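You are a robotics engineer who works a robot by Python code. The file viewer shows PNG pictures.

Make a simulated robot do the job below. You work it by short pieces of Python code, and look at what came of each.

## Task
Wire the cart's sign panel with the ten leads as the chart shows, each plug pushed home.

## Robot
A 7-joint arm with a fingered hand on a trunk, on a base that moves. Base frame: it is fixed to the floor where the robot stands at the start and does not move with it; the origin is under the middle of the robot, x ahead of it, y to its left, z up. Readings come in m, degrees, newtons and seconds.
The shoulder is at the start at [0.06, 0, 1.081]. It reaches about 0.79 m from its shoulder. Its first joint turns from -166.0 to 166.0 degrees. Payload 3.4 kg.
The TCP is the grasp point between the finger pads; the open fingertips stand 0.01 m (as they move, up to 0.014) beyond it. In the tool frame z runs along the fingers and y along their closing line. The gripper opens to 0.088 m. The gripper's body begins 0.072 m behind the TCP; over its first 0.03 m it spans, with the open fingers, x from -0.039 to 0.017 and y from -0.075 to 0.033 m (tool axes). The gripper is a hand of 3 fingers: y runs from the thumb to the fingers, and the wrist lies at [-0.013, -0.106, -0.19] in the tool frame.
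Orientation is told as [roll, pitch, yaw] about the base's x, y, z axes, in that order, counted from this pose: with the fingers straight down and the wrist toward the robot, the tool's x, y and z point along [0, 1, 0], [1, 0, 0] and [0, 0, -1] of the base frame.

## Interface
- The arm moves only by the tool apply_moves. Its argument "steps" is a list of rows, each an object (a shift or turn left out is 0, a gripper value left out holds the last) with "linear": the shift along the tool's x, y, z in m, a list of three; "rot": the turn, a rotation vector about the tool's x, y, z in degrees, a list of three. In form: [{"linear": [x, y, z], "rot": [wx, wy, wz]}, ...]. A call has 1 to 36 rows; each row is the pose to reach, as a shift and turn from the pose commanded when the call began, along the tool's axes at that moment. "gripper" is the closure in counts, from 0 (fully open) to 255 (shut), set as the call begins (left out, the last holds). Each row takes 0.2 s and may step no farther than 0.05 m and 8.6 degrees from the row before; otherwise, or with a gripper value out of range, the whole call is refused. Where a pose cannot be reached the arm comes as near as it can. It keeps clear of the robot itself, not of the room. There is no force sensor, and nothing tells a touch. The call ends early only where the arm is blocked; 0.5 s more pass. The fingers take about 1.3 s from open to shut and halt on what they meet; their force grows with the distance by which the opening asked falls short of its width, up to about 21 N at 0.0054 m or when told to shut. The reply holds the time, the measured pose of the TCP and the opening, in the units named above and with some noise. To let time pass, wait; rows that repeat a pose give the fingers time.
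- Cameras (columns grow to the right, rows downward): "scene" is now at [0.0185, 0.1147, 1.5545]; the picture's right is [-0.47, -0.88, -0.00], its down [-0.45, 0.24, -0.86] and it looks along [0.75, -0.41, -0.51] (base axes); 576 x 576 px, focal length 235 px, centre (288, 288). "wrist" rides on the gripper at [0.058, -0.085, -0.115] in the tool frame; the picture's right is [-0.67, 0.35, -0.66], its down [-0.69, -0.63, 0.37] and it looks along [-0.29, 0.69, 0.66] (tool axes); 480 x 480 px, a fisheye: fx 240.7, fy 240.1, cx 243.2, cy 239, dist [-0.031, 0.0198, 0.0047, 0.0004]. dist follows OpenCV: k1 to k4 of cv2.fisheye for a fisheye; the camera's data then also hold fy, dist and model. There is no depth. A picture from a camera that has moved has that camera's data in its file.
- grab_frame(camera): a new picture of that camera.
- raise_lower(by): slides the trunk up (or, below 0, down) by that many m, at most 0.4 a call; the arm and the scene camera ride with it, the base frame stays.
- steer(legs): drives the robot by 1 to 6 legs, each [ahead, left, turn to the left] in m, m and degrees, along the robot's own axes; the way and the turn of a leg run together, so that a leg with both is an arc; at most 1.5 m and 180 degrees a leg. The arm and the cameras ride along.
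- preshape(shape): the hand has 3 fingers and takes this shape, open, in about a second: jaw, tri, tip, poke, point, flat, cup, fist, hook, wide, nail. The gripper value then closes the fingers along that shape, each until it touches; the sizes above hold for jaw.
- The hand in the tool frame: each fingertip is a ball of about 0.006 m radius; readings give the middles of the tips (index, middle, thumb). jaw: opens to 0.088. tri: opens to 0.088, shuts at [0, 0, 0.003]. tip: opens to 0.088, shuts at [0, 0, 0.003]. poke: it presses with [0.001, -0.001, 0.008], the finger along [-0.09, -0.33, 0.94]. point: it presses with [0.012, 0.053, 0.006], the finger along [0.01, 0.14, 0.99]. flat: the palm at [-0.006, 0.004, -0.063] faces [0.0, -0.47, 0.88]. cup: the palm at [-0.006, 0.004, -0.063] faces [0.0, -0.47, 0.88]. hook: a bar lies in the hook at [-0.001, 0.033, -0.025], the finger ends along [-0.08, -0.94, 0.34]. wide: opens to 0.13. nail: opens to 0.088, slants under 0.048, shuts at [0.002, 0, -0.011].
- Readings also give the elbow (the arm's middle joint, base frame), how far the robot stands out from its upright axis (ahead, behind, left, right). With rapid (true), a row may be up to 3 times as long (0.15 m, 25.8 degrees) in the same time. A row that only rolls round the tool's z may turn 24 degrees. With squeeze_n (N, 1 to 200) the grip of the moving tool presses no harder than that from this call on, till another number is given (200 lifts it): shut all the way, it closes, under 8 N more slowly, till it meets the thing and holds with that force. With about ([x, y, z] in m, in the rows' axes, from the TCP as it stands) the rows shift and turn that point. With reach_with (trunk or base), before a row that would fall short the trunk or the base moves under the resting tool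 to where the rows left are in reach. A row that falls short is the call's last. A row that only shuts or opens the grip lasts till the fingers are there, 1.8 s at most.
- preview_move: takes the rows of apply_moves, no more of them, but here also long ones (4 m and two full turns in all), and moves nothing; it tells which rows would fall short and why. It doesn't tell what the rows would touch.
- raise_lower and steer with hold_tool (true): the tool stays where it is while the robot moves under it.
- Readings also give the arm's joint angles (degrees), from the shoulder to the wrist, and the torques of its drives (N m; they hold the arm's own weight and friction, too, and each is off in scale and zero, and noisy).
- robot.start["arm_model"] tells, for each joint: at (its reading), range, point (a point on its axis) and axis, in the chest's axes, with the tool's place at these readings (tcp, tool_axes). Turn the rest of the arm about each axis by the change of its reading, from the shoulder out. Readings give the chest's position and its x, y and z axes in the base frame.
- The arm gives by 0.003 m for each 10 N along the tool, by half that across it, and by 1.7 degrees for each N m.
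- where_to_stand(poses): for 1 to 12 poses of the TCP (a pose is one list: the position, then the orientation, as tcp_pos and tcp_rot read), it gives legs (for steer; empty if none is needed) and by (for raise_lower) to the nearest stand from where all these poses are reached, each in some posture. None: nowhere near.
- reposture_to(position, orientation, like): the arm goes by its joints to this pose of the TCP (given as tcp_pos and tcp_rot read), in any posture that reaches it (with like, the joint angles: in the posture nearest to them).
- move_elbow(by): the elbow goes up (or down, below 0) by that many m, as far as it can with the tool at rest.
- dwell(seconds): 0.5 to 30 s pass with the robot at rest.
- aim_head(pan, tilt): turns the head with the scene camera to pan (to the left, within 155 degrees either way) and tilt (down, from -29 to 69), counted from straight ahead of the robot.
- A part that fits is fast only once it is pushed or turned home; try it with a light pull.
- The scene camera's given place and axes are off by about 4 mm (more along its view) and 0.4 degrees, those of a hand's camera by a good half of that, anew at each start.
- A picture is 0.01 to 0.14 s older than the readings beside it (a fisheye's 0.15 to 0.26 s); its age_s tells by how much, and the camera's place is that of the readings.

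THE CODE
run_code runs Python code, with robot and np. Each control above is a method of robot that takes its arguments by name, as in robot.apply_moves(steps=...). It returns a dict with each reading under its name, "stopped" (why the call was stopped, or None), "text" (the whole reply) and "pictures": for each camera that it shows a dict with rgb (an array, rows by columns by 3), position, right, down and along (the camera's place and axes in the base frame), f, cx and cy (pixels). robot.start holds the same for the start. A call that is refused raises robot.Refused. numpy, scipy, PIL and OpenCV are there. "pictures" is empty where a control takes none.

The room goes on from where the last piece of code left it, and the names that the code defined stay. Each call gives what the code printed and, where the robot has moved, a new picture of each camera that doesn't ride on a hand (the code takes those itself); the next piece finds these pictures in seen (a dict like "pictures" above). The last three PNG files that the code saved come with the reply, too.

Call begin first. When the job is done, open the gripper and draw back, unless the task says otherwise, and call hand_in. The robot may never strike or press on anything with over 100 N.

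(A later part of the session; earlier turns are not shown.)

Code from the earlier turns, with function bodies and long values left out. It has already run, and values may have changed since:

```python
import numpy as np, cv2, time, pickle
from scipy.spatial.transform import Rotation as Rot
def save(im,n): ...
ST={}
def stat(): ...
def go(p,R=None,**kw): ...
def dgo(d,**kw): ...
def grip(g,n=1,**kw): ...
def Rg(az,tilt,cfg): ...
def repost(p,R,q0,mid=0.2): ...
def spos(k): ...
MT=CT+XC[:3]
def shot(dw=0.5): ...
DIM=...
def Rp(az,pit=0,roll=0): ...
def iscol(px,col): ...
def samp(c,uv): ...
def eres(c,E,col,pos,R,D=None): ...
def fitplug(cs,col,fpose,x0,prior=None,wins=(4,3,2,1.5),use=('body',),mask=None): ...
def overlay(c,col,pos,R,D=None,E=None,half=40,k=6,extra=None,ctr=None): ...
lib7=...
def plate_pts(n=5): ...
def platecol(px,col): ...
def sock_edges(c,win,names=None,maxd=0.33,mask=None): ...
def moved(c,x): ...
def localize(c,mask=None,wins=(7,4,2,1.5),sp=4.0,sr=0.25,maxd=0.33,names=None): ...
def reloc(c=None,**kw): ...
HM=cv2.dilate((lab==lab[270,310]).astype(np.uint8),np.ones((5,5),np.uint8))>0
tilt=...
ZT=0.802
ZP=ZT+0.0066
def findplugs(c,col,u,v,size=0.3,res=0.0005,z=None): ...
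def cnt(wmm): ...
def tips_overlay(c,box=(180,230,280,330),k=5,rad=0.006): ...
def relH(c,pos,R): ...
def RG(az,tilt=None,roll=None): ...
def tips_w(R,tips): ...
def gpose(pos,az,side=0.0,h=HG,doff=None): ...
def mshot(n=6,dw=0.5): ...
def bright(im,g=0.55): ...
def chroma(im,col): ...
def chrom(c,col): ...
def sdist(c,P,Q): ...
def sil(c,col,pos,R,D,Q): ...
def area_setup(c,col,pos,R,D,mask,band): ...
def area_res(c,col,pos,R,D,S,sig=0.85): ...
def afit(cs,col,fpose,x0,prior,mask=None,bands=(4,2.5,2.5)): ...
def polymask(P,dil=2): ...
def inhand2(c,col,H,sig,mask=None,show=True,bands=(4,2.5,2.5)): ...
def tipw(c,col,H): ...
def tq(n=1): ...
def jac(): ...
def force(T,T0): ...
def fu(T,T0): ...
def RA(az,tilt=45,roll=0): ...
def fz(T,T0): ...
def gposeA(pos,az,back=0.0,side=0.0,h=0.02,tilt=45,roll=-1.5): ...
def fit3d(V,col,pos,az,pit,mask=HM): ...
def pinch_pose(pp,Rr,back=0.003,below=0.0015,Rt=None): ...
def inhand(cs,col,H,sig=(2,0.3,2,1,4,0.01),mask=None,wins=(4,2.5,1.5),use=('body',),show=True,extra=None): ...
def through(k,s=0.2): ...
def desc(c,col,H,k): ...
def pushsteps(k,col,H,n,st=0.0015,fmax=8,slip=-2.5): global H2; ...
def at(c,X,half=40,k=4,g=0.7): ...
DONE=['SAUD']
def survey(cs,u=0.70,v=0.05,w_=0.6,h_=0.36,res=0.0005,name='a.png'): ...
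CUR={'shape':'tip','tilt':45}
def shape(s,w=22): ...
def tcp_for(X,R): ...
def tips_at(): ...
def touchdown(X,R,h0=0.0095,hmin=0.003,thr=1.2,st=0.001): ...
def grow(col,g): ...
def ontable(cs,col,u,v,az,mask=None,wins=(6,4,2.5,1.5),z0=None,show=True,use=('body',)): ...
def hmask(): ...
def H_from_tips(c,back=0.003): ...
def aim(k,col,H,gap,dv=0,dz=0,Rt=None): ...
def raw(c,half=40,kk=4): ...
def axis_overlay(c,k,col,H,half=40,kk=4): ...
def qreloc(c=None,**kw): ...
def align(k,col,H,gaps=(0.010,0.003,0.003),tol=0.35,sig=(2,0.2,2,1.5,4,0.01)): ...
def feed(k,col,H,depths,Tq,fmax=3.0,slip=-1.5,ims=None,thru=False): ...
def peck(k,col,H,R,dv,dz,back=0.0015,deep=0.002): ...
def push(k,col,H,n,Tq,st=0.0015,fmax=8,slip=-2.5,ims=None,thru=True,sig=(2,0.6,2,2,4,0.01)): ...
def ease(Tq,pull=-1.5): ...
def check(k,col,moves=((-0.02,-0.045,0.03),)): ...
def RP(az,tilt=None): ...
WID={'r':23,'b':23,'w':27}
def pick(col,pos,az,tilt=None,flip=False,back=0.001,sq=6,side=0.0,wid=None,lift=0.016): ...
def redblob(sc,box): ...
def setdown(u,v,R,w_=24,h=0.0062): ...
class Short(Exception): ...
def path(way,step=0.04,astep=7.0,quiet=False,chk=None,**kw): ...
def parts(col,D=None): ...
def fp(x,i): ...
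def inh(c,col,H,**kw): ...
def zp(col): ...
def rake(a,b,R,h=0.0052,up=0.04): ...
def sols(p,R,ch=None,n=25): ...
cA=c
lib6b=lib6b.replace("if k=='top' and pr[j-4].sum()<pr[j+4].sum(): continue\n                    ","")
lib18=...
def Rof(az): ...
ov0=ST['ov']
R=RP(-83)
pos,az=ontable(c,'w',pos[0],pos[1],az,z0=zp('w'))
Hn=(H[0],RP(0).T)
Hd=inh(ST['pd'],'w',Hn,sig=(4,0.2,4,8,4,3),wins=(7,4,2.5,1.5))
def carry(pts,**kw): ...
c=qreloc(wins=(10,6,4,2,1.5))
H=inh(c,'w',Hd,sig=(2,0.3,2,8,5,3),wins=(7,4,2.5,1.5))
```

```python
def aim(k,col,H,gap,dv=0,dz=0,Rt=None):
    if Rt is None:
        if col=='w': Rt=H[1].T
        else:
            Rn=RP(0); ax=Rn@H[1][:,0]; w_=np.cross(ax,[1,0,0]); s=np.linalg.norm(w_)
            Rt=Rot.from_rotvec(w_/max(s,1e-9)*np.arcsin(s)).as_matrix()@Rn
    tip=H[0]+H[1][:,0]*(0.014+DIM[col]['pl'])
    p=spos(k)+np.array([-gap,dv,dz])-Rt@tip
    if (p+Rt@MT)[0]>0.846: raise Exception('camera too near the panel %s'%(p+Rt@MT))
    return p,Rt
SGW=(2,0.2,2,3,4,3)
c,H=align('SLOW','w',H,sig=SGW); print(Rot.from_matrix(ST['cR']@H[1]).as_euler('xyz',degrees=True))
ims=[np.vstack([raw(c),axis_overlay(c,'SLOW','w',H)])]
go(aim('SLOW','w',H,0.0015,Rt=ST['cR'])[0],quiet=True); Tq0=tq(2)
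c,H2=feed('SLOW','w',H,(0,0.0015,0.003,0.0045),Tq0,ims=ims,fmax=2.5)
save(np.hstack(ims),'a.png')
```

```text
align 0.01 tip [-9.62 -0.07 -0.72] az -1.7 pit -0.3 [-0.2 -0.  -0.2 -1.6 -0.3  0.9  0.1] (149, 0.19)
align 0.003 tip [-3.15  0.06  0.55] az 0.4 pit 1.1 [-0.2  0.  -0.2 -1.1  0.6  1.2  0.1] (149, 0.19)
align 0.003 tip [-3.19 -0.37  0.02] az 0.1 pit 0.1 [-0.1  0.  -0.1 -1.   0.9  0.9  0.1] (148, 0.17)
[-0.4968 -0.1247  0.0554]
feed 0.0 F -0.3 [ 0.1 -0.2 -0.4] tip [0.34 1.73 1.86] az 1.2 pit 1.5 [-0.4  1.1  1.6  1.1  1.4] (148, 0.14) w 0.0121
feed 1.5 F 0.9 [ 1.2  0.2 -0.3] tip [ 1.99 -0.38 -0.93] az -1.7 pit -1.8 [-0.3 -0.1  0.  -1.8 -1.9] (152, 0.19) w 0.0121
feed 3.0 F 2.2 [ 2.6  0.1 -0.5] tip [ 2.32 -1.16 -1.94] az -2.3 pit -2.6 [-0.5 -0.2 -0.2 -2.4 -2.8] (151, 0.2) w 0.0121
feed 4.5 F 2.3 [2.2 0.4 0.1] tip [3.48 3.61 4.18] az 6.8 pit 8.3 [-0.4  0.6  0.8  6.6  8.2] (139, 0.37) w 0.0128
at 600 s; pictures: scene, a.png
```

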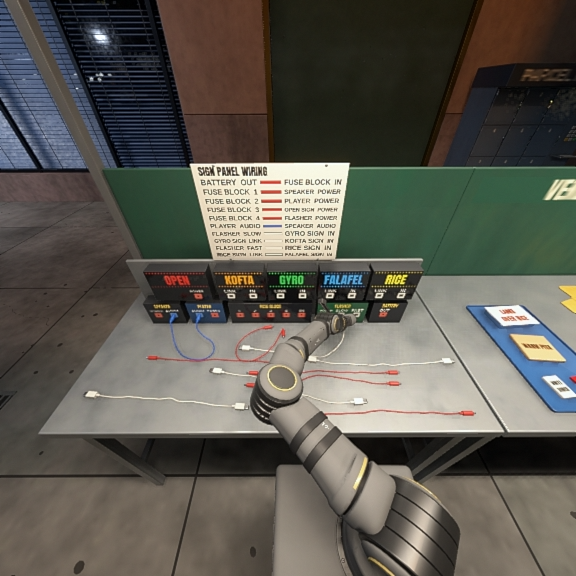

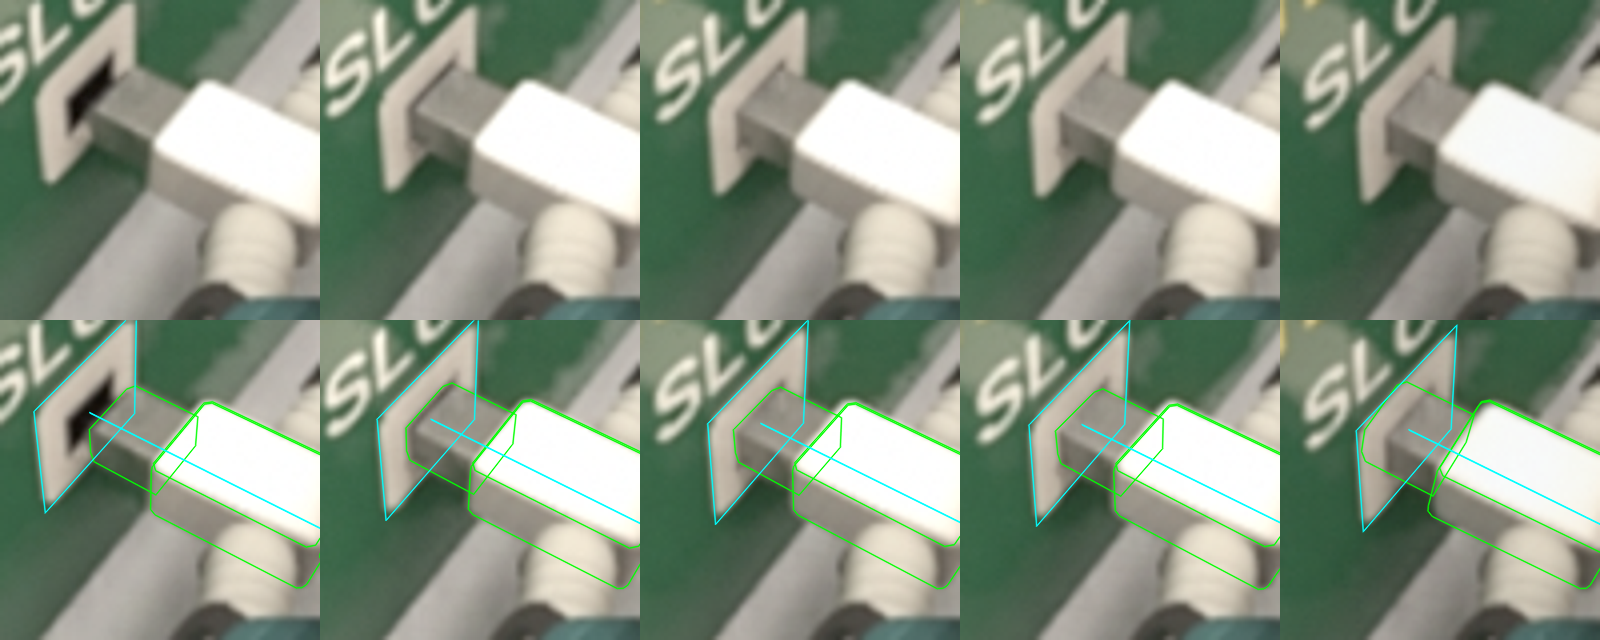

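```python
USEIN={'r':('body',),'b':('body',),'w':('body','top')}
def drive(k,col,H,Tq,sq=12,fmax=20,nmax=16,ims=None):
    grip(255,squeeze_n=sq,n=2); c=shot(); cl=localize(c,mask=HM)[0]
    sg=(2,1,2,2,4,2 if col=='w' else 0.01)
    H=inh(cl,col,H,extra=through(k),sig=sg,use=USEIN[col],show=False); print('drive start',desc(cl,col,H,k),'w',c['r']['gripper_width'])
    pl=DIM[col]['pl']*1000; L=[]; dep=(tipw(cl,col,H)-spos(k))[0]*1000; H2=H; done=0
    for i in range(nmax):
        dgo([0.002 if dep<pl-3 else 0.0012,0,0],quiet=True); F=fu(tq(),Tq)
        c=shot(); cl=localize(c,mask=HM)[0]; H2=inh(cl,col,H2,extra=through(k),sig=sg,use=USEIN[col],show=False)
        dep=(tipw(cl,col,H2)-spos(k))[0]*1000; slip=(H2[0]-H[0])@H[1][:,0]*1000; L.append((round(dep,1),round(F,1),round(slip,1)))
        if ims is not None: ims.append(raw(cl))
        if dep>pl-0.7 and F>9 and len(L)>1 and F>L[-2][1]+0.5: done+=1
        if done>=2 or F>fmax or slip<-5 or c['r']['gripper_width']<0.002: break
    print('depth,F,slip',[tuple(map(float,l)) for l in L],desc(cl,col,H2,k)); return cl,H2,done
ims=[]; cl,H2,done=drive('SLOW','w',H,Tq0,ims=ims); print(done)
save(np.hstack(ims[::-1][::2][:4][::-1]),'a.png')
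```

```text
drive start tip [ 3.29 -0.01 -0.02] az -0.2 pit -0.3 w 0.0124
depth,F,slip [(4.9, 5.0, -0.3), (6.4, 3.8, -0.3), (7.6, 7.0, -0.7), (8.2, 10.0, -1.1), (8.5, 9.9, -2.2), (9.0, 9.9, -3.8), (9.4, 11.7, -4.3), (12.8, 10.1, -4.5), (13.3, 12.0, -4.6), (13.2, 12.0, -5.2)] tip [13.23  0.84  0.12] az 2.9 pit 0.8
1
at 614 s; pictures: scene, a.png
```

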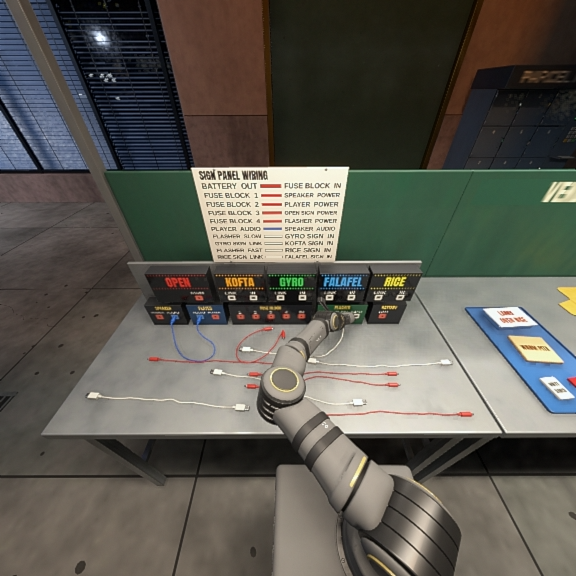

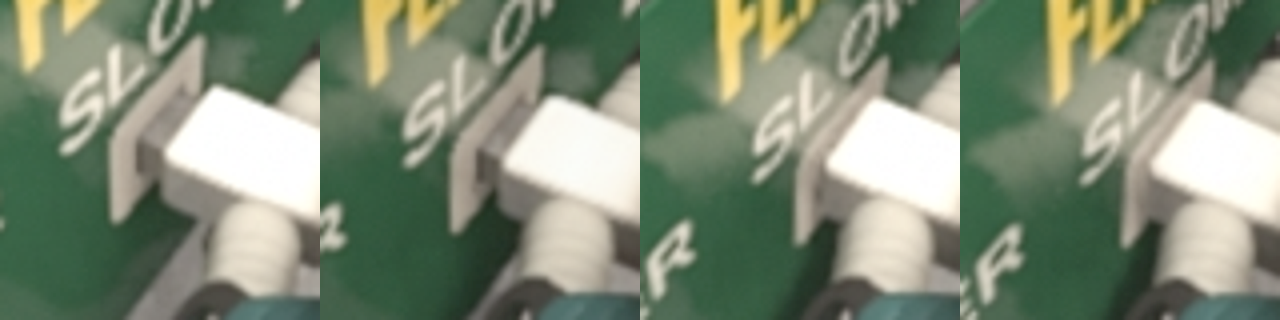

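```python
def check(k,col,moves=((-0.025,-0.035,0.03),)):
    pk=ST['cp'].copy(); V=[]
    go(pk+[-0.01,0,0.022],quiet=True,step=0.012)
    for dp in moves:
        go(pk+dp,RP(0),quiet=True,step=0.02); V.append(qreloc())
    S=spos(k)
    fp=lambda x,i:(S+np.array([x[0]/1000,0,0])-Rp(x[1],x[2])[:,0]*0.014,Rp(x[1],x[2]),grow(col,x[3]))
    x,Es,q=fitplug(V,col,fp,np.zeros(4),prior=lambda y:np.array([0.01*y[0],0.1*y[1],0.1*y[2],y[3]/0.2]),wins=(5,3,2),mask=HM,use=USEIN[col])
    print('CHECK',k,'front beyond face mm %.2f az %.1f pit %.1f g %.2f'%tuple(x),q)
    return np.hstack([np.hstack([at(c,S-[0.01,0,0]),overlay(dict(c,rgb=bright(c['rgb'],0.7)),col,*fp(x,0),E=E,k=4)]) for c,E in zip(V,Es)])
def finish(k,col,Tq):
    ease(Tq); grip(cnt(WID[col])); im=check(k,col); DONE.append(k); return im
save(finish('SLOW','w',Tq0),'b.png')
path([((0.76,-0.5,0.92),RP(20)),((0.74,-0.50,0.95),Rg(80,0,'A'))])
c=qreloc(); print(ST['lx'],ST['lq']); survey([c],u=0.70,v=-0.42,w_=0.6,h_=0.32,res=0.0006)
```

```text
ease [9.6, 6.5, 2.5, 2.0, -0.3, -1.5]
CHECK SLOW front beyond face mm -0.18 az 1.5 pit 1.8 g 0.13 (146, 0.1)
t 625.6 p [ 0.7416 -0.5004  0.948 ] err mm [ 1.6361 -0.3607 -2.    ] aerr [-0.4 -0.3  0.1] w 0.0274 q [2.8, 18.8, -4.4, 110.4, -3.1, 13.5, 5.9]
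[-1.2912  0.0336 -2.5289 -0.587  -0.2656 -0.3399 -0.0488] ({'FB4': 44, 'FBIN': 44, 'GLINK': 33, 'GIN': 44, 'FPOW': 44, 'SLOW': 38, 'FAST': 25, 'FLINK': 44, 'FIN': 44}, 0.11)
at 626 s; pictures: scene, b.png, a.png
```

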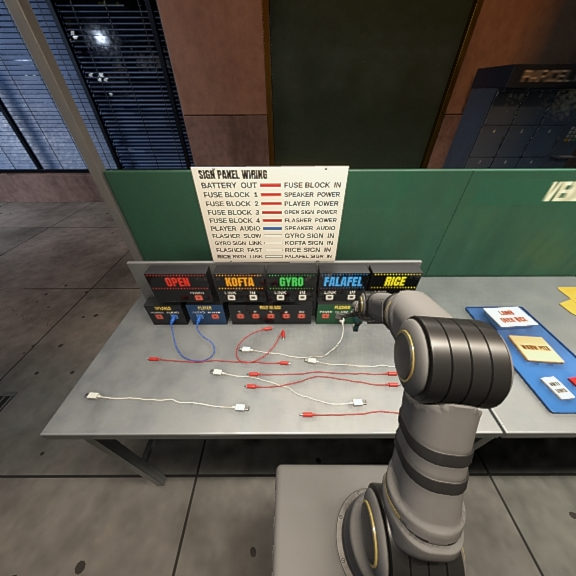

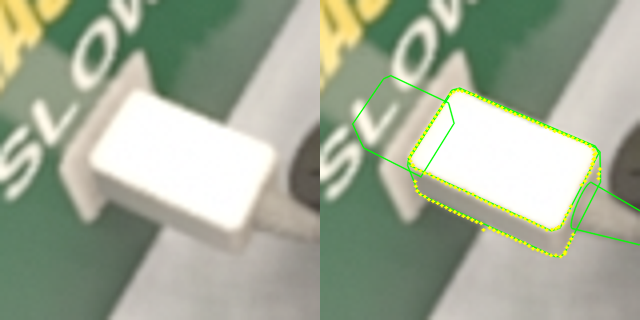

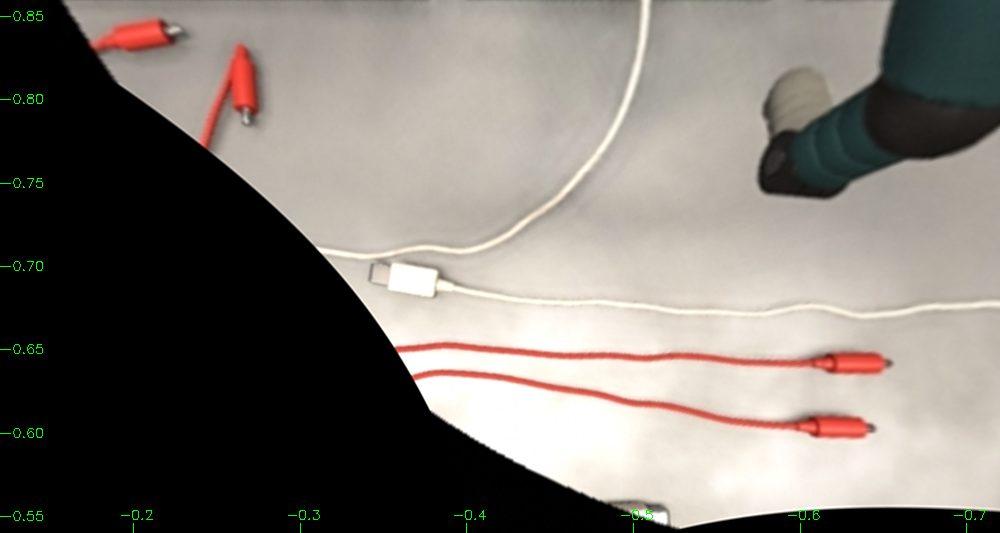

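```python
go((0.58,-0.56,1.02),RP(30,20),quiet=True); grip(cnt(23))
r=repost((0.60,-0.62,0.98),RP(-20),[25,50,30,110,70,-70,10],mid=0.0)
go((0.70,-0.63,0.90),RP(0),quiet=True); c=qreloc(wins=(10,6,4,2,1.5)); print(ST['lx'],ST['lq'])
R=RP(-90); path([((0.66,-0.63,0.89),RP(-40)),(tcp_for((0.64,-0.60,0.85),R),R)],astep=6)
c=shot(); f=findplugs(c,'r',0.644,-0.634,size=0.07); print(f)
pos,az=ontable(c,'r',0.6435,-0.634,-90); save(np.hstack([ST['ov'],cv2.resize(c['rgb'],(320,320),interpolation=cv2.INTER_AREA)]),'a.png')
```

```text
aim q [ 46.   1.  42. 141.  98. -49.   3.] 9.941585475368057e-08
t 632.7 p [ 0.5984 -0.6206  0.9791] err mm [-1.606  -0.5901 -0.9   ] aerr [0.  0.  0.2] w 0.0218 q [29.1, 0.4, 24.6, 140.9, 98.2, -48.5, 2.5]
[-2.5499  0.3472  0.6419 -0.0139  0.2531 -0.5655 -0.0868] ({'SLOW': 13, 'FAST': 44, 'BAT': 44, 'RLINK': 44, 'RIN': 44}, 0.08)
t 638.3 p [ 0.643  -0.6063  0.8377] err mm [ 3.4267 -0.7981 -2.5972] aerr [-0.1 -0.3  0.7] w 0.0218 q [16.5, 64.8, 21.9, 71.5, 130.0, -98.3, 31.4]
[(np.float64(0.6427), np.float64(-0.6308), np.float64(-92.9), 468)]
plug [ 0.643  -0.6311  0.8086] az -90.7 g 0.01 (69, 0.14)
at 639 s; pictures: scene, a.png
```

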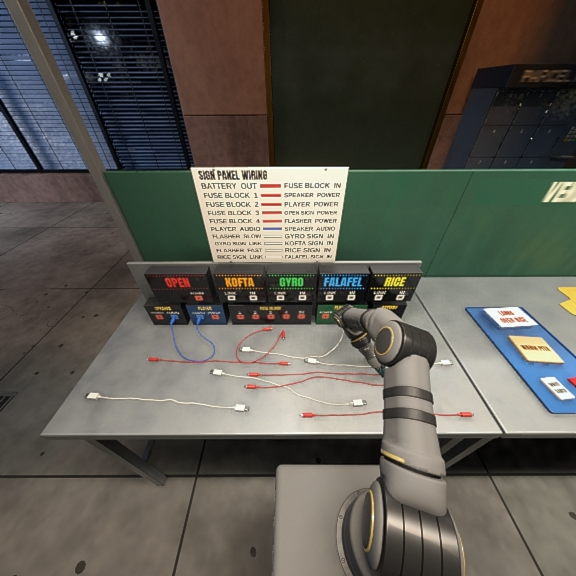

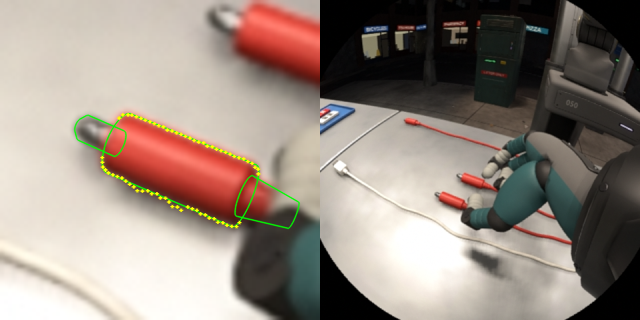

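```python
def pick2(col,pos,az,**kw):
    H=pick(col,pos,az,**kw)
    if H is None: save(ST['pim'],'a.png'); raise Exception('missed')
    if not kw.get('flip'): H=(H[0],RP(0,kw.get('tilt')).T)
    Hd=inh(ST['pd'],col,H,sig=(4,0.2,4,6 if col=='w' else 3,4,3 if col=='w' else 0.01),wins=(7,4,2.5,1.5))
    save(np.hstack([ST['pim'][:,640:],ST['ov']]),'a.png'); ST['up']=ST['x'][2]
    return Hd
Hd=pick2('r',pos,az); stat()
```

```text
weak localisation None none
plug [ 0.6432 -0.6304  0.8086] az -89.6 g -0.02 (44, 0.13)
plug [ 0.6428 -0.6311  0.8086] az -90.2 g -0.04 (63, 0.13)
down F 6.8 held w 0.0077 0.0066 [[0.0032, 0.0087, -0.0096], [0.0016, -0.0142, -0.0111]]
inhand [ 2.84  0.    0.73 -4.24 -0.99 -0.   -0.13] (62, 0.11)
t 646.9 p [ 0.6448 -0.6363  0.8108] err mm [ 2.3563 -0.7029 -1.2972] aerr [ 0.  -0.3  0.6] w 0.0066 q [18.1, 70.3, 20.0, 66.0, 127.8, -96.1, 28.5]
at 647 s; pictures: scene, a.png
```

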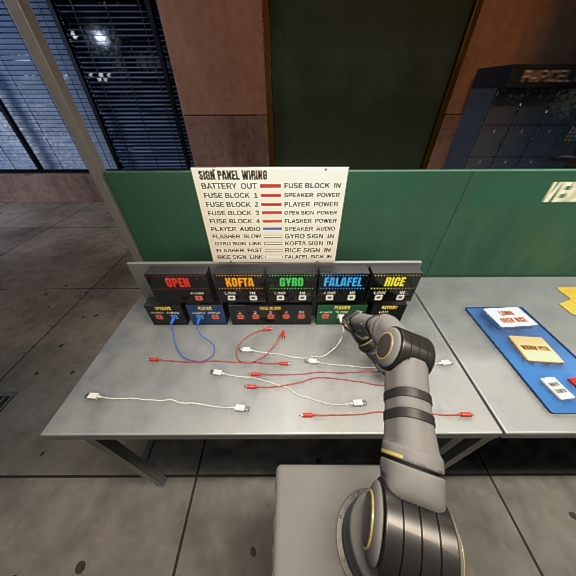

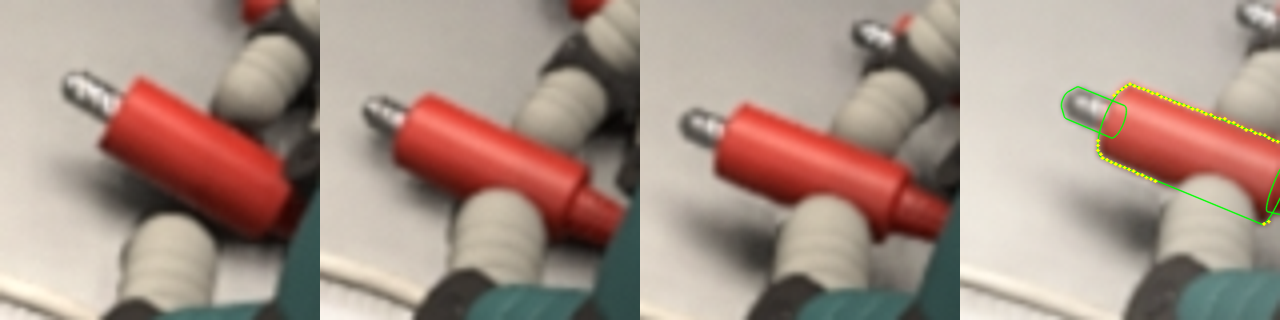

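```python
SGR=(2,0.2,2,2,4,0.01)
def approach(k,col,Hd):
    c=qreloc(wins=(10,6,4,2,1.5)); print(ST['lx'].round(1),ST['lq'],c['r']['fingertips'][::2])
    H=inh(c,col,Hd,sig=(2,0.3,2,8,5,3) if col=='w' else (2,0.3,2,4,6,0.01),wins=(7,4,2.5,1.5)); print(desc(c,col,H,k))
    c,H=align(k,col,H,sig=SGW if col=='w' else SGR); return c,H
def peck(k,col,H,R,dv,dz,deep=0.0022):
    go(aim(k,col,H,0.0025,dv,dz,Rt=R)[0],R,quiet=True)
    go(aim(k,col,H,0.0015,dv,dz,Rt=R)[0],R,quiet=True); Tq=tq(2)
    go(aim(k,col,H,-deep,dv,dz,Rt=R)[0],R,quiet=True,step=0.002); T=tq()
    c=shot(); cl,x,q=localize(c,mask=HM); H2=inh(cl,col,H,show=False,use=USEIN[col],sig=SGW if col=='w' else SGR)
    print('peck',round(dv*1000,1),round(dz*1000,1),'F %.1f'%fu(T,Tq),force(T,Tq).round(1),desc(cl,col,H2,k),ST['x'][:5].round(1),'w',c['r']['gripper_width'])
    return fu(T,Tq),cl,H2,Tq
carry([((0.66,-0.635,0.86),-85),((0.73,-0.65,0.87),-35),((0.805,-0.658,0.852),0)])
c,H=approach('BAT','r',Hd); R=ST['cR'].copy()
ims=[np.vstack([raw(c),axis_overlay(c,'BAT','r',H)])]
F,cl,H2,Tq0=peck('BAT','r',H,R,-0.0003,-0.0004); ims.append(np.vstack([raw(cl),axis_overlay(cl,'BAT','r',H2)]))
save(np.hstack(ims),'a.png')
```

```text
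t 651.3 p [ 0.8132 -0.6588  0.8411] err mm [ 2.6909 -0.351  -1.1972] aerr [-0.1 -0.   0.6] w 0.0061 q [23.1, 52.6, 12.9, 92.9, 64.9, -38.1, 5.7]
[ 0.4  0.5 -0.3 -0.1  0.3  0.1 -0.2] ({'FAST': 44, 'BAT': 44, 'RLINK': 44, 'RIN': 44}, 0.13) [[0.0032, 0.0087, -0.0096], [0.0016, -0.0137, -0.0113]]
inhand [-0.01  0.01 -0.96  0.81  0.53  0.   -0.01] (61, 0.11)
tip [-31.6    1.94  -0.69] az -3.3 pit -0.7
align 0.01 tip [-9.12 -0.13  0.62] az -0.1 pit 0.5 [ 0.1  0.  -0.1 -0.   0.4 -0.   0. ] (61, 0.12)
align 0.003 tip [-2.56 -0.27  1.  ] az -1.5 pit 2.0 [ 0.  -0.   0.5 -1.4  2.3 -0.   0. ] (61, 0.13)
align 0.003 tip [-3.99 -0.51  0.25] az -0.7 pit -0.4 [-0.  -0.   0.4 -2.3  1.6 -0.   0. ] (62, 0.12)
peck -0.3 -0.4 F 2.5 [0.1 1.7 1.6] tip [ 1.28 -0.14  0.57] az -1.1 pit 0.3 [-0.7 -0.   0.3 -0.4  0.7] w 0.0069
at 659 s; pictures: scene, a.png
```

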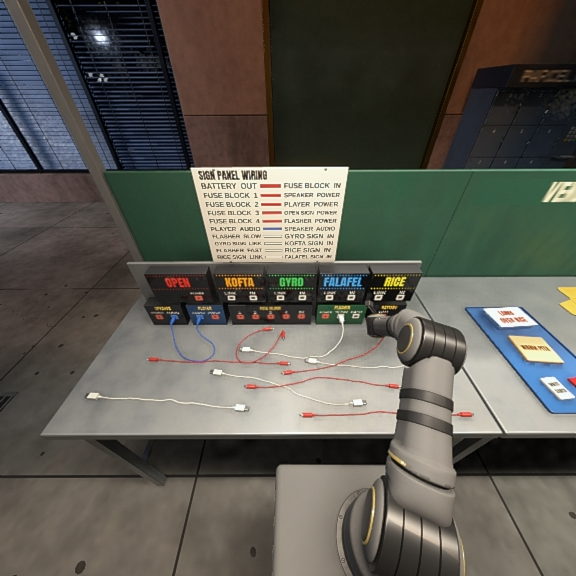

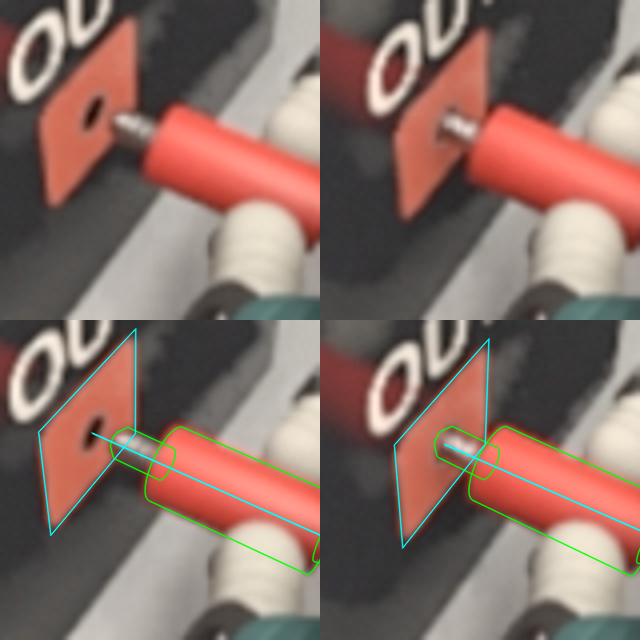

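```python
ims=[]
cl,H2=push('BAT','r',H,2,Tq0,fmax=5,slip=-1.8,ims=ims,thru=False,sig=SGR); print(jac()[:,0])
save(np.hstack(ims),'a.png')
```

```text
push F 4.8 [ 4.1  0.8 -0.1] tip [ 2.02 -0.11  0.84] az -0.8 pit 0.1 [-1.2 -0.   0.8  0.   0.5] (62, 0.13) w 0.0069
push F 5.0 [ 4.3  0.9 -0.4] tip [ 2.4  -0.21  0.74] az -0.7 pit 0.4 [-1.4 -0.   1.   0.1  0.8] (61, 0.14) w 0.0068
[-0.2121 -0.2135  0.1903 -0.303  -0.0667  0.0613  0.0191]
at 662 s; pictures: scene, a.png
```

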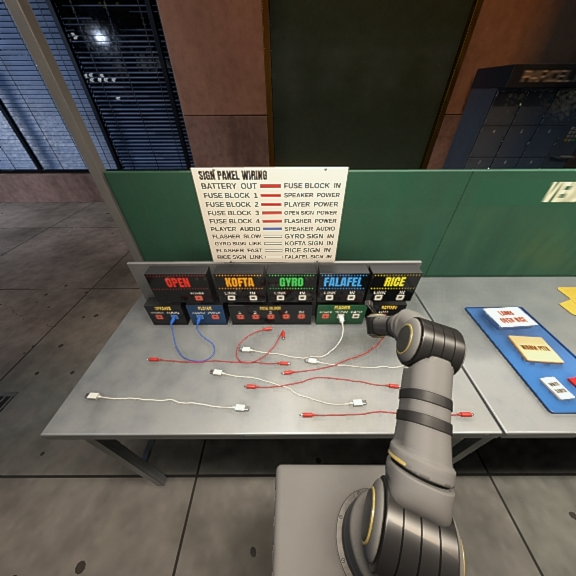

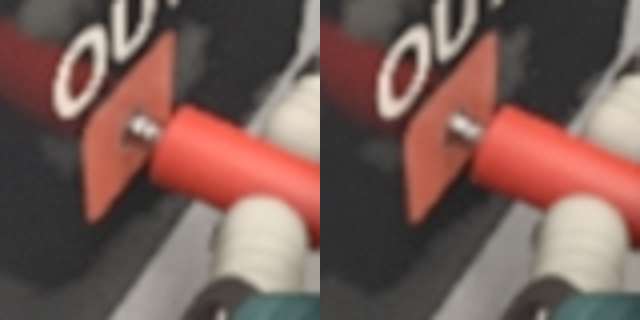

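```python
ims=[]; cl,H2,done=drive('BAT','r',H2,Tq0,ims=ims,nmax=10); print(done)
save(np.hstack(ims[::-1][::2][:4][::-1]),'a.png')
```

```text
drive start tip [ 2.59 -0.74  0.  ] az -0.3 pit -0.9 w 0.006
depth,F,slip [(3.6, 9.3, -0.6), (4.1, 10.5, -1.0), (4.6, 13.3, -1.3), (10.8, 15.3, -2.0), (9.7, 16.0, -3.2)] tip [9.71 1.54 0.03] az 5.1 pit 0.4
2
at 668 s; pictures: scene, a.png
```

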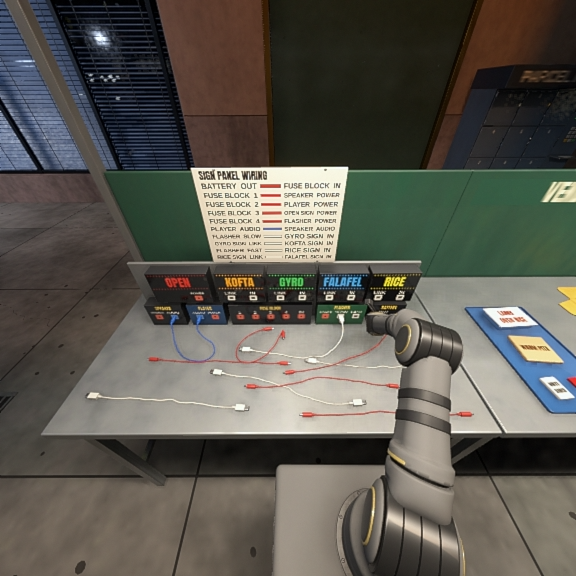

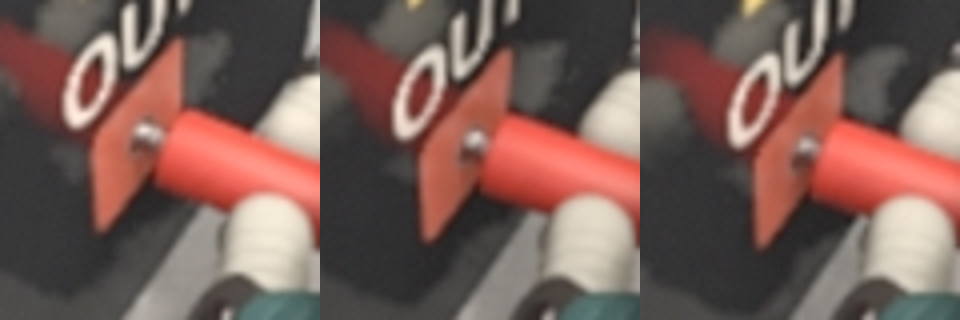

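```python
c=shot(); cl,x,q=localize(c,mask=HM); print(x,q,c['position'],c['r']['fingertips'],force(tq(2),Tq0))
save(np.hstack([cv2.resize(c['rgb'],(640,640),interpolation=cv2.INTER_CUBIC),np.vstack([axis_overlay(cl,'BAT','r',H2),raw(c)])]),'a.png')
```

```text
[-4.5741 -1.5563  0.3856  0.0393 -0.0963 -0.2558 -0.1945] ({'FAST': 44, 'BAT': 38, 'RLINK': 41, 'RIN': 44}, 0.15) [ 0.8219 -0.5714  0.9657] [[0.0032, 0.0087, -0.0096], [-0.007, -0.0019, -0.0492], [0.0025, -0.0128, -0.0131]] [10.5616  2.4012  0.7667]
at 669 s; pictures: scene, a.png
```

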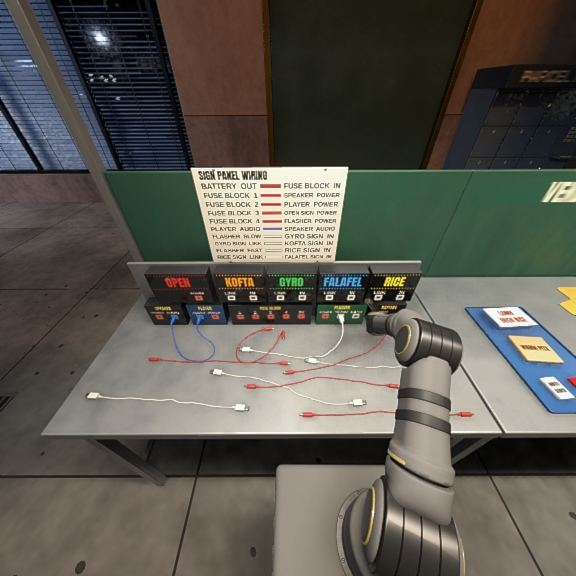

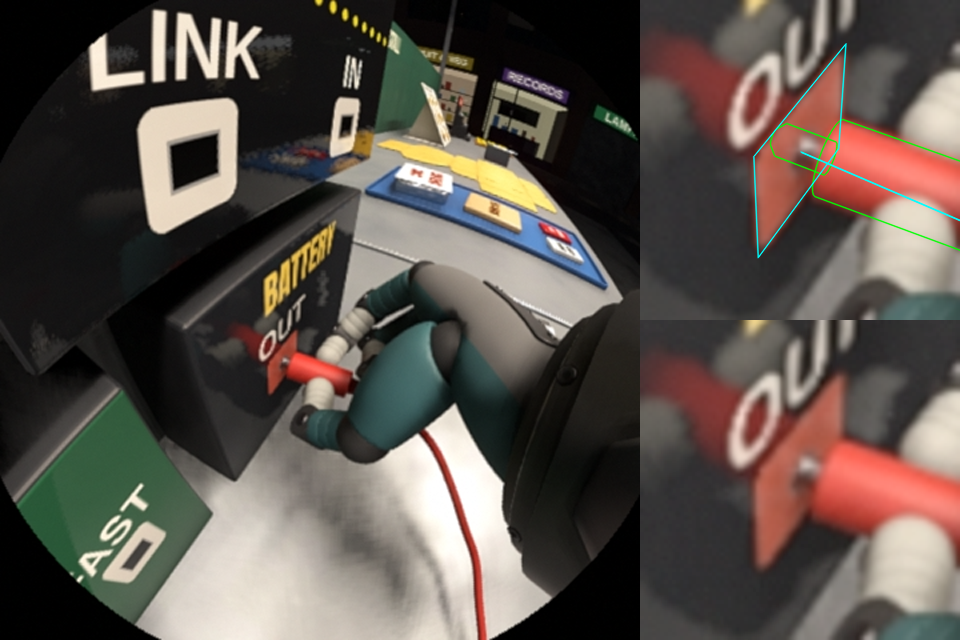

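```python
lib7=lib7.replace("def localize(c,mask=None,wins=(7,4,2,1.5),sp=4.0,sr=0.25,maxd=0.33,names=None):\n    x=np.zeros(7)","def localize(c,mask=None,wins=(7,4,2,1.5),sp=4.0,sr=0.25,maxd=0.33,names=None,x0=None):\n    x=np.zeros(7) if x0 is None else np.array(x0)")
exec(lib7); open('lib7.py','w').write(lib7)
def tloc(c):
    best=None
    for x0 in (ST.get('tx'),None):
        cl,x,q=localize(c,mask=HM,x0=x0)
        if x is not None:
            n=sum(q[0].values())/(1+4*q[1])
            if best is None or n>best[0]: best=(n,cl,x,q)
            if q[1]<0.2 and sum(q[0].values())>=80: break
    if best is None: print('no localisation'); return c
    ST['tx']=best[2]; ST['lq']=best[3]; return best[1]
def drive(k,col,H,Tq,sq=14,fmax=24,nmax=16,ims=None,tx=None):
    ST['tx']=tx
    grip(255,squeeze_n=sq,n=2); c=shot(); cl=tloc(c)
    sg=(2,1,2,2,4,2 if col=='w' else 0.01)
    H=inh(cl,col,H,extra=through(k),sig=sg,use=USEIN[col],show=False); print('drive start',desc(cl,col,H,k),'w',c['r']['gripper_width'])
    pl=DIM[col]['pl']*1000; L=[]; dep=(tipw(cl,col,H)-spos(k))[0]*1000; H2=H; done=0
    for i in range(nmax):
        dgo([0.002 if dep<pl-3 else 0.0012,0,0],quiet=True); F=fu(tq(),Tq)
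        c=shot(); cl=tloc(c); H2=inh(cl,col,H2,extra=through(k),sig=sg,use=USEIN[col],show=False)
        dep=(tipw(cl,col,H2)-spos(k))[0]*1000; slip=(H2[0]-H[0])@H[1][:,0]*1000; L.append((round(dep,1),round(F,1),round(slip,1),round(ST['tx'][0],1)))
        if ims is not None: ims.append(raw(cl))
        if pl-0.7<dep and len(L)>1 and L[-2][0]>pl-0.9 and F>8: done+=1
        if done>=1 or F>fmax or slip<-5 or c['r']['gripper_width']<0.002: break
    print('depth,F,slip,give',[tuple(map(float,l)) for l in L],desc(cl,col,H2,k)); return cl,H2,done
ims=[]; cl,H2,done=drive('BAT','r',H2,Tq0,sq=16,ims=ims,nmax=6,tx=x); print(done)
save(np.hstack(ims[::-1][:4][::-1]),'a.png')
```

```text
drive start tip [ 5.46 -0.23  0.07] az 5.1 pit 0.5 w 0.0066
depth,F,slip,give [(5.5, 16.7, -0.8, -5.0), (6.0, 15.5, -2.4, -4.9), (9.5, 11.3, -3.3, -2.5), (9.9, 12.2, -3.0, -3.5)] tip [9.89 0.27 0.55] az 5.5 pit 3.3
1
at 675 s; pictures: scene, a.png
```

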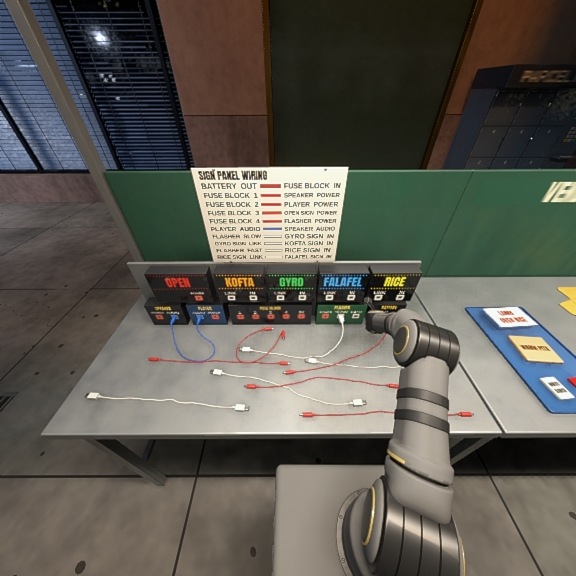

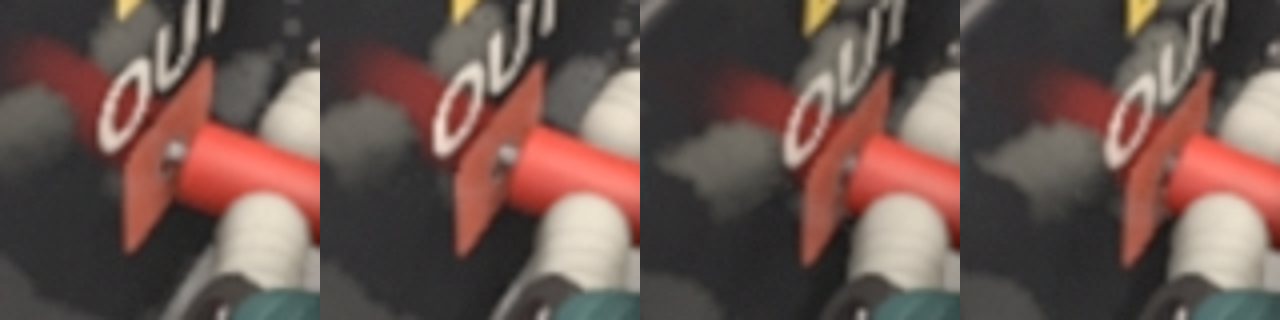

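```python
dgo([0.001,0,0],quiet=True); print(fu(tq(),Tq0))
ease(Tq0); grip(cnt(23)); im=check('BAT','r',moves=((-0.025,-0.035,0.03),(-0.02,-0.08,0.02))); save(im,'b.png')
```

```text
12.38146716726294
ease [9.2, 7.2, 3.2, 3.3, 2.4, 0.9, -0.7, -1.5, -1.7]
CHECK BAT front beyond face mm -0.59 az -2.2 pit 2.3 g -0.01 (179, 0.16)
at 685 s; pictures: scene, b.png
```

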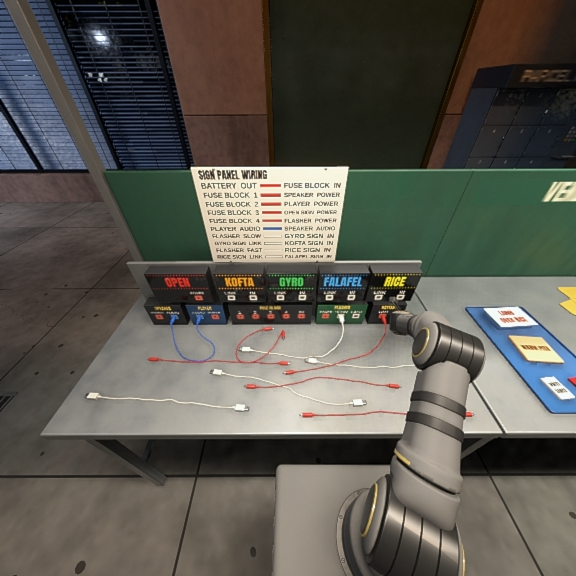

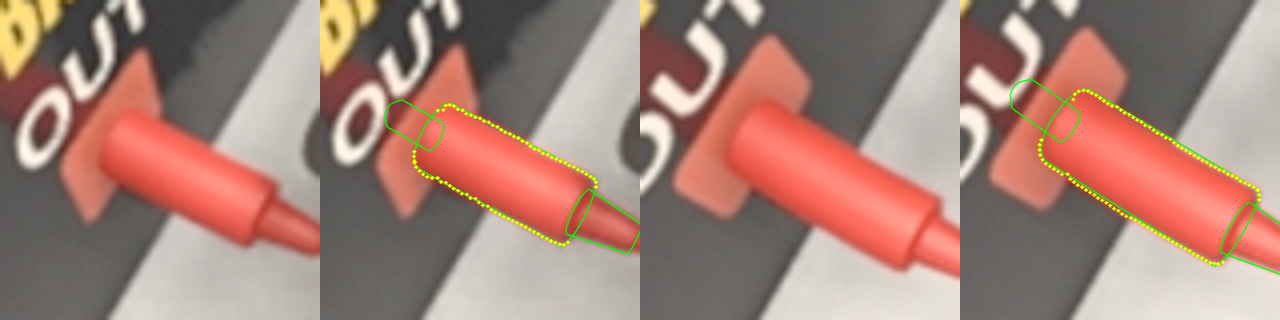

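```python
DONE.append('BAT'); CUR['tilt']=38; HP=0.0042
path([((0.76,-0.66,0.93),RP(20)),((0.68,-0.40,0.94),Rg(85,0,'A'))])
c=qreloc(wins=(10,6,4,2,1.5)); print(ST['lx'].round(1),ST['lq']); survey([c],u=0.70,v=-0.32,w_=0.5,h_=0.3,res=0.0005)
print(findplugs(c,'r',0.66,-0.28,size=0.3))
```

```text
t 689.2 p [ 0.679  -0.4007  0.9414] err mm [-1.029  -0.6956  1.4   ] aerr [ 0.1 -0.1  0.5] w 0.0232 q [3.4, 8.6, 12.0, 126.2, 133.9, -12.5, -125.3]
[-2.7  0.8  0.9 -0.1  0.   0.1  0. ] ({'GLINK': 44, 'GIN': 44, 'FLINK': 44}, 0.1)
[(np.float64(0.6489), np.float64(-0.2909), np.float64(96.7), 390), (np.float64(0.6834), np.float64(-0.2702), np.float64(-93.4), 394), (np.float64(0.8033), np.float64(-0.2651), np.float64(59.1), 234)]
at 690 s; pictures: scene, a.png
```

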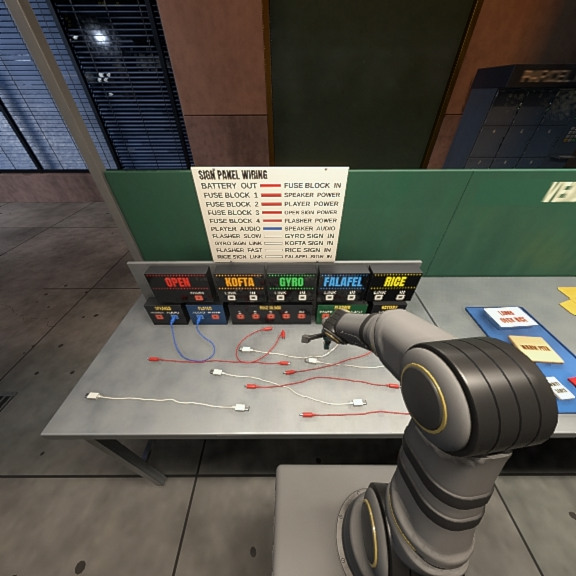

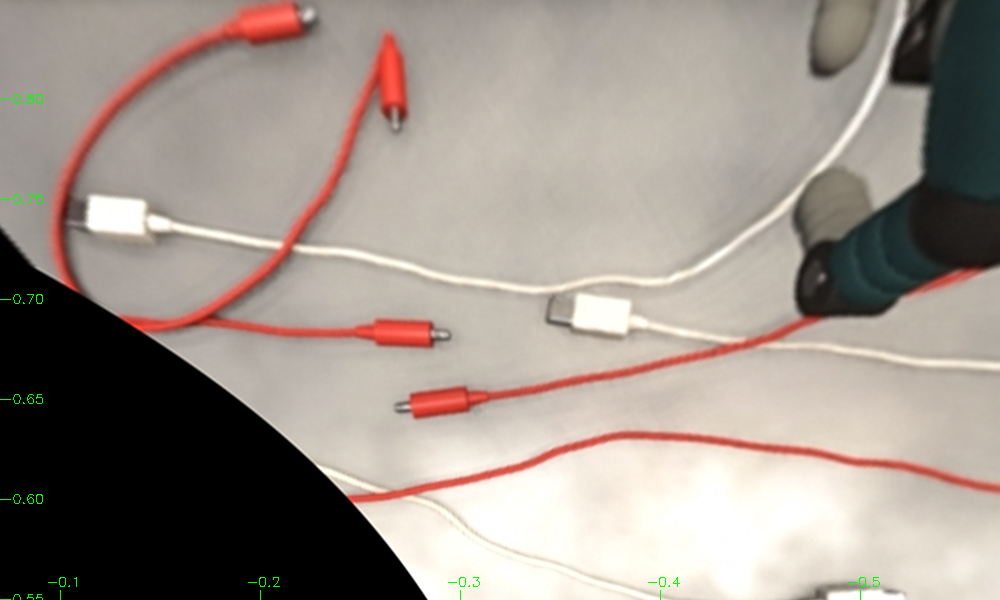

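```python
def enter(k,col,Hd,off=(-0.0003,-0.0004)):
    c,H=approach(k,col,Hd); R=ST['cR'].copy()
    ims=[np.vstack([raw(c),axis_overlay(c,k,col,H)])]
    F,cl,H2,Tq=peck(k,col,H,R,*off); ims.append(np.vstack([raw(cl),axis_overlay(cl,k,col,H2)]))
    d1=(tipw(cl,col,H2)-spos(k))[0]*1000
    dgo([0.0015,0,0],quiet=True); F=fu(tq(),Tq); c=shot(); ST['tx']=None; cl=tloc(c)
    H2=inh(cl,col,H,show=False,use=USEIN[col],sig=SGW if col=='w' else SGR); d2=(tipw(cl,col,H2)-spos(k))[0]*1000
    print('enter F %.1f'%F,desc(cl,col,H2,k),ST['x'][:5].round(1),'give',ST['tx'][:3].round(1)); ims.append(np.vstack([raw(cl),axis_overlay(cl,k,col,H2)]))
    ST['eim']=np.hstack(ims); ST['E']=dict(H=H,H2=H2,R=R,Tq=Tq,d1=d1,d2=d2)
    return d2>=1.8 and d2-d1>0.45
def complete(k,col,sq=15):
    E=ST['E']; ims=[]; cl,H2,done=drive(k,col,E['H2'],E['Tq'],sq=sq,ims=ims,tx=ST['tx']); E['H2']=H2
    top_=np.hstack((ims[::-1][:2][::-1]+[ims[0]*0])[:2])
    if not done: save(np.hstack([ST['eim'],np.vstack([top_,top_*0])]),'b.png'); print('NOT DONE'); return False
    im=finish(k,col,E['Tq']); save(np.hstack([ST['eim'][:,320:],np.vstack([top_,im])]),'b.png'); return True
def ease(Tq,pull=-1.0):
    L=[]
    for i in range(14):
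        dgo([-0.0015 if (not L or L[-1]>4) else -0.0007,0,0],quiet=True); F=fu(tq(),Tq); L.append(round(F,1))
        if F<pull: break
    print('ease',L)
Hd=pick2('r',np.array([0.649,-0.291,ZP]),96.7)
assert ST['up']>-1.0
carry([((0.655,-0.30,0.87),95),((0.70,-0.325,0.905),60),((0.77,-0.338,0.885),15),((0.805,-0.338,0.852),0)])
ok=enter('FBIN','r',Hd); print(ok); save(ST['eim'],'b.png')
```

```text
plug [ 0.6487 -0.2913  0.8086] az 97.7 g -0.06 (46, 0.08)
plug [ 0.6492 -0.2911  0.8086] az 97.9 g 0.07 (65, 0.11)
down F 6.9 held w 0.0066 0.0056 [[0.003, 0.0073, -0.0093], [0.0013, -0.0138, -0.0115]]
inhand [ 1.19 -0.01  1.55  1.07  2.75 -0.    0.01] (62, 0.09)
t 704.7 p [ 0.8108 -0.3391  0.8418] err mm [ 0.6032 -0.6669 -0.31  ] aerr [ 0.4 -0.3  0.2] w 0.0065 q [-52.5, 65.9, -37.7, 77.8, 151.3, -42.1, -20.3]
[ 1.8  0.3 -0.4  0.6  0.  -0.2 -0.1] ({'FB3': 30, 'FB4': 44, 'FBIN': 44, 'GLINK': 11, 'GIN': 44, 'FPOW': 41, 'FLINK': 44}, 0.13) [[0.0028, 0.0075, -0.01], [0.0013, -0.0138, -0.0115]]
inhand [-0.05 -0.03  0.4   3.71  8.47  0.   -0.11] (63, 0.11)
tip [-32.61   5.13   6.13] az 4.5 pit 11.2
weak localisation [-0.5326 -0.8636  0.0275  0.0391 -0.0237 -0.0072  0.0003] ({'GLINK': 19}, 0.1)
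align 0.01 tip [-10.02  -0.22  -0.02] az -0.5 pit 0.3 [-0.   0.  -0.1 -0.5  0.3 -0.  -0.1] (57, 0.1)
weak localisation [-1.2007 -1.0242  0.4362 -0.0759  0.1201 -0.0408 -0.0047] ({'GLINK': 25}, 0.11)
align 0.003 tip [-3.01 -0.05  0.1 ] az -0.1 pit 0.3 [-0.   0.  -0.2 -0.6  0.6 -0.  -0.1] (58, 0.13)
Traceback (most recent call last):
  File "code96", line 26, in <module>
    ok=enter('FBIN','r',Hd); print(ok); save(ST['eim'],'b.png')
  File "code96", line 5, in enter
    F,cl,H2,Tq=peck(k,col,H,R,*off); ims.append(np.vstack([raw(cl),axis_overlay(cl,k,col,H2)]))
               ~~~~^^^^^^^^^^^^^^^^
  File "code89", line 9, in peck
    go(aim(k,col,H,0.0015,dv,dz,Rt=R)[0],R,quiet=True); Tq=tq(2)
       ~~~^^^^^^^^^^^^^^^^^^^^^^^^^^^
  File "code84", line 10, in aim
    if (p+Rt@MT)[0]>0.846: raise Exception('camera too near the panel %s'%(p+Rt@MT))
                           ^^^^^^^^^^^^^^^^^^^^^^^^^^^^^^^^^^^^^^^^^^^^^^^^^^^^^^^^^
Exception: camera too near the panel [ 0.8462 -0.2488  0.9658]
at 710 s; pictures: scene, a.png
```

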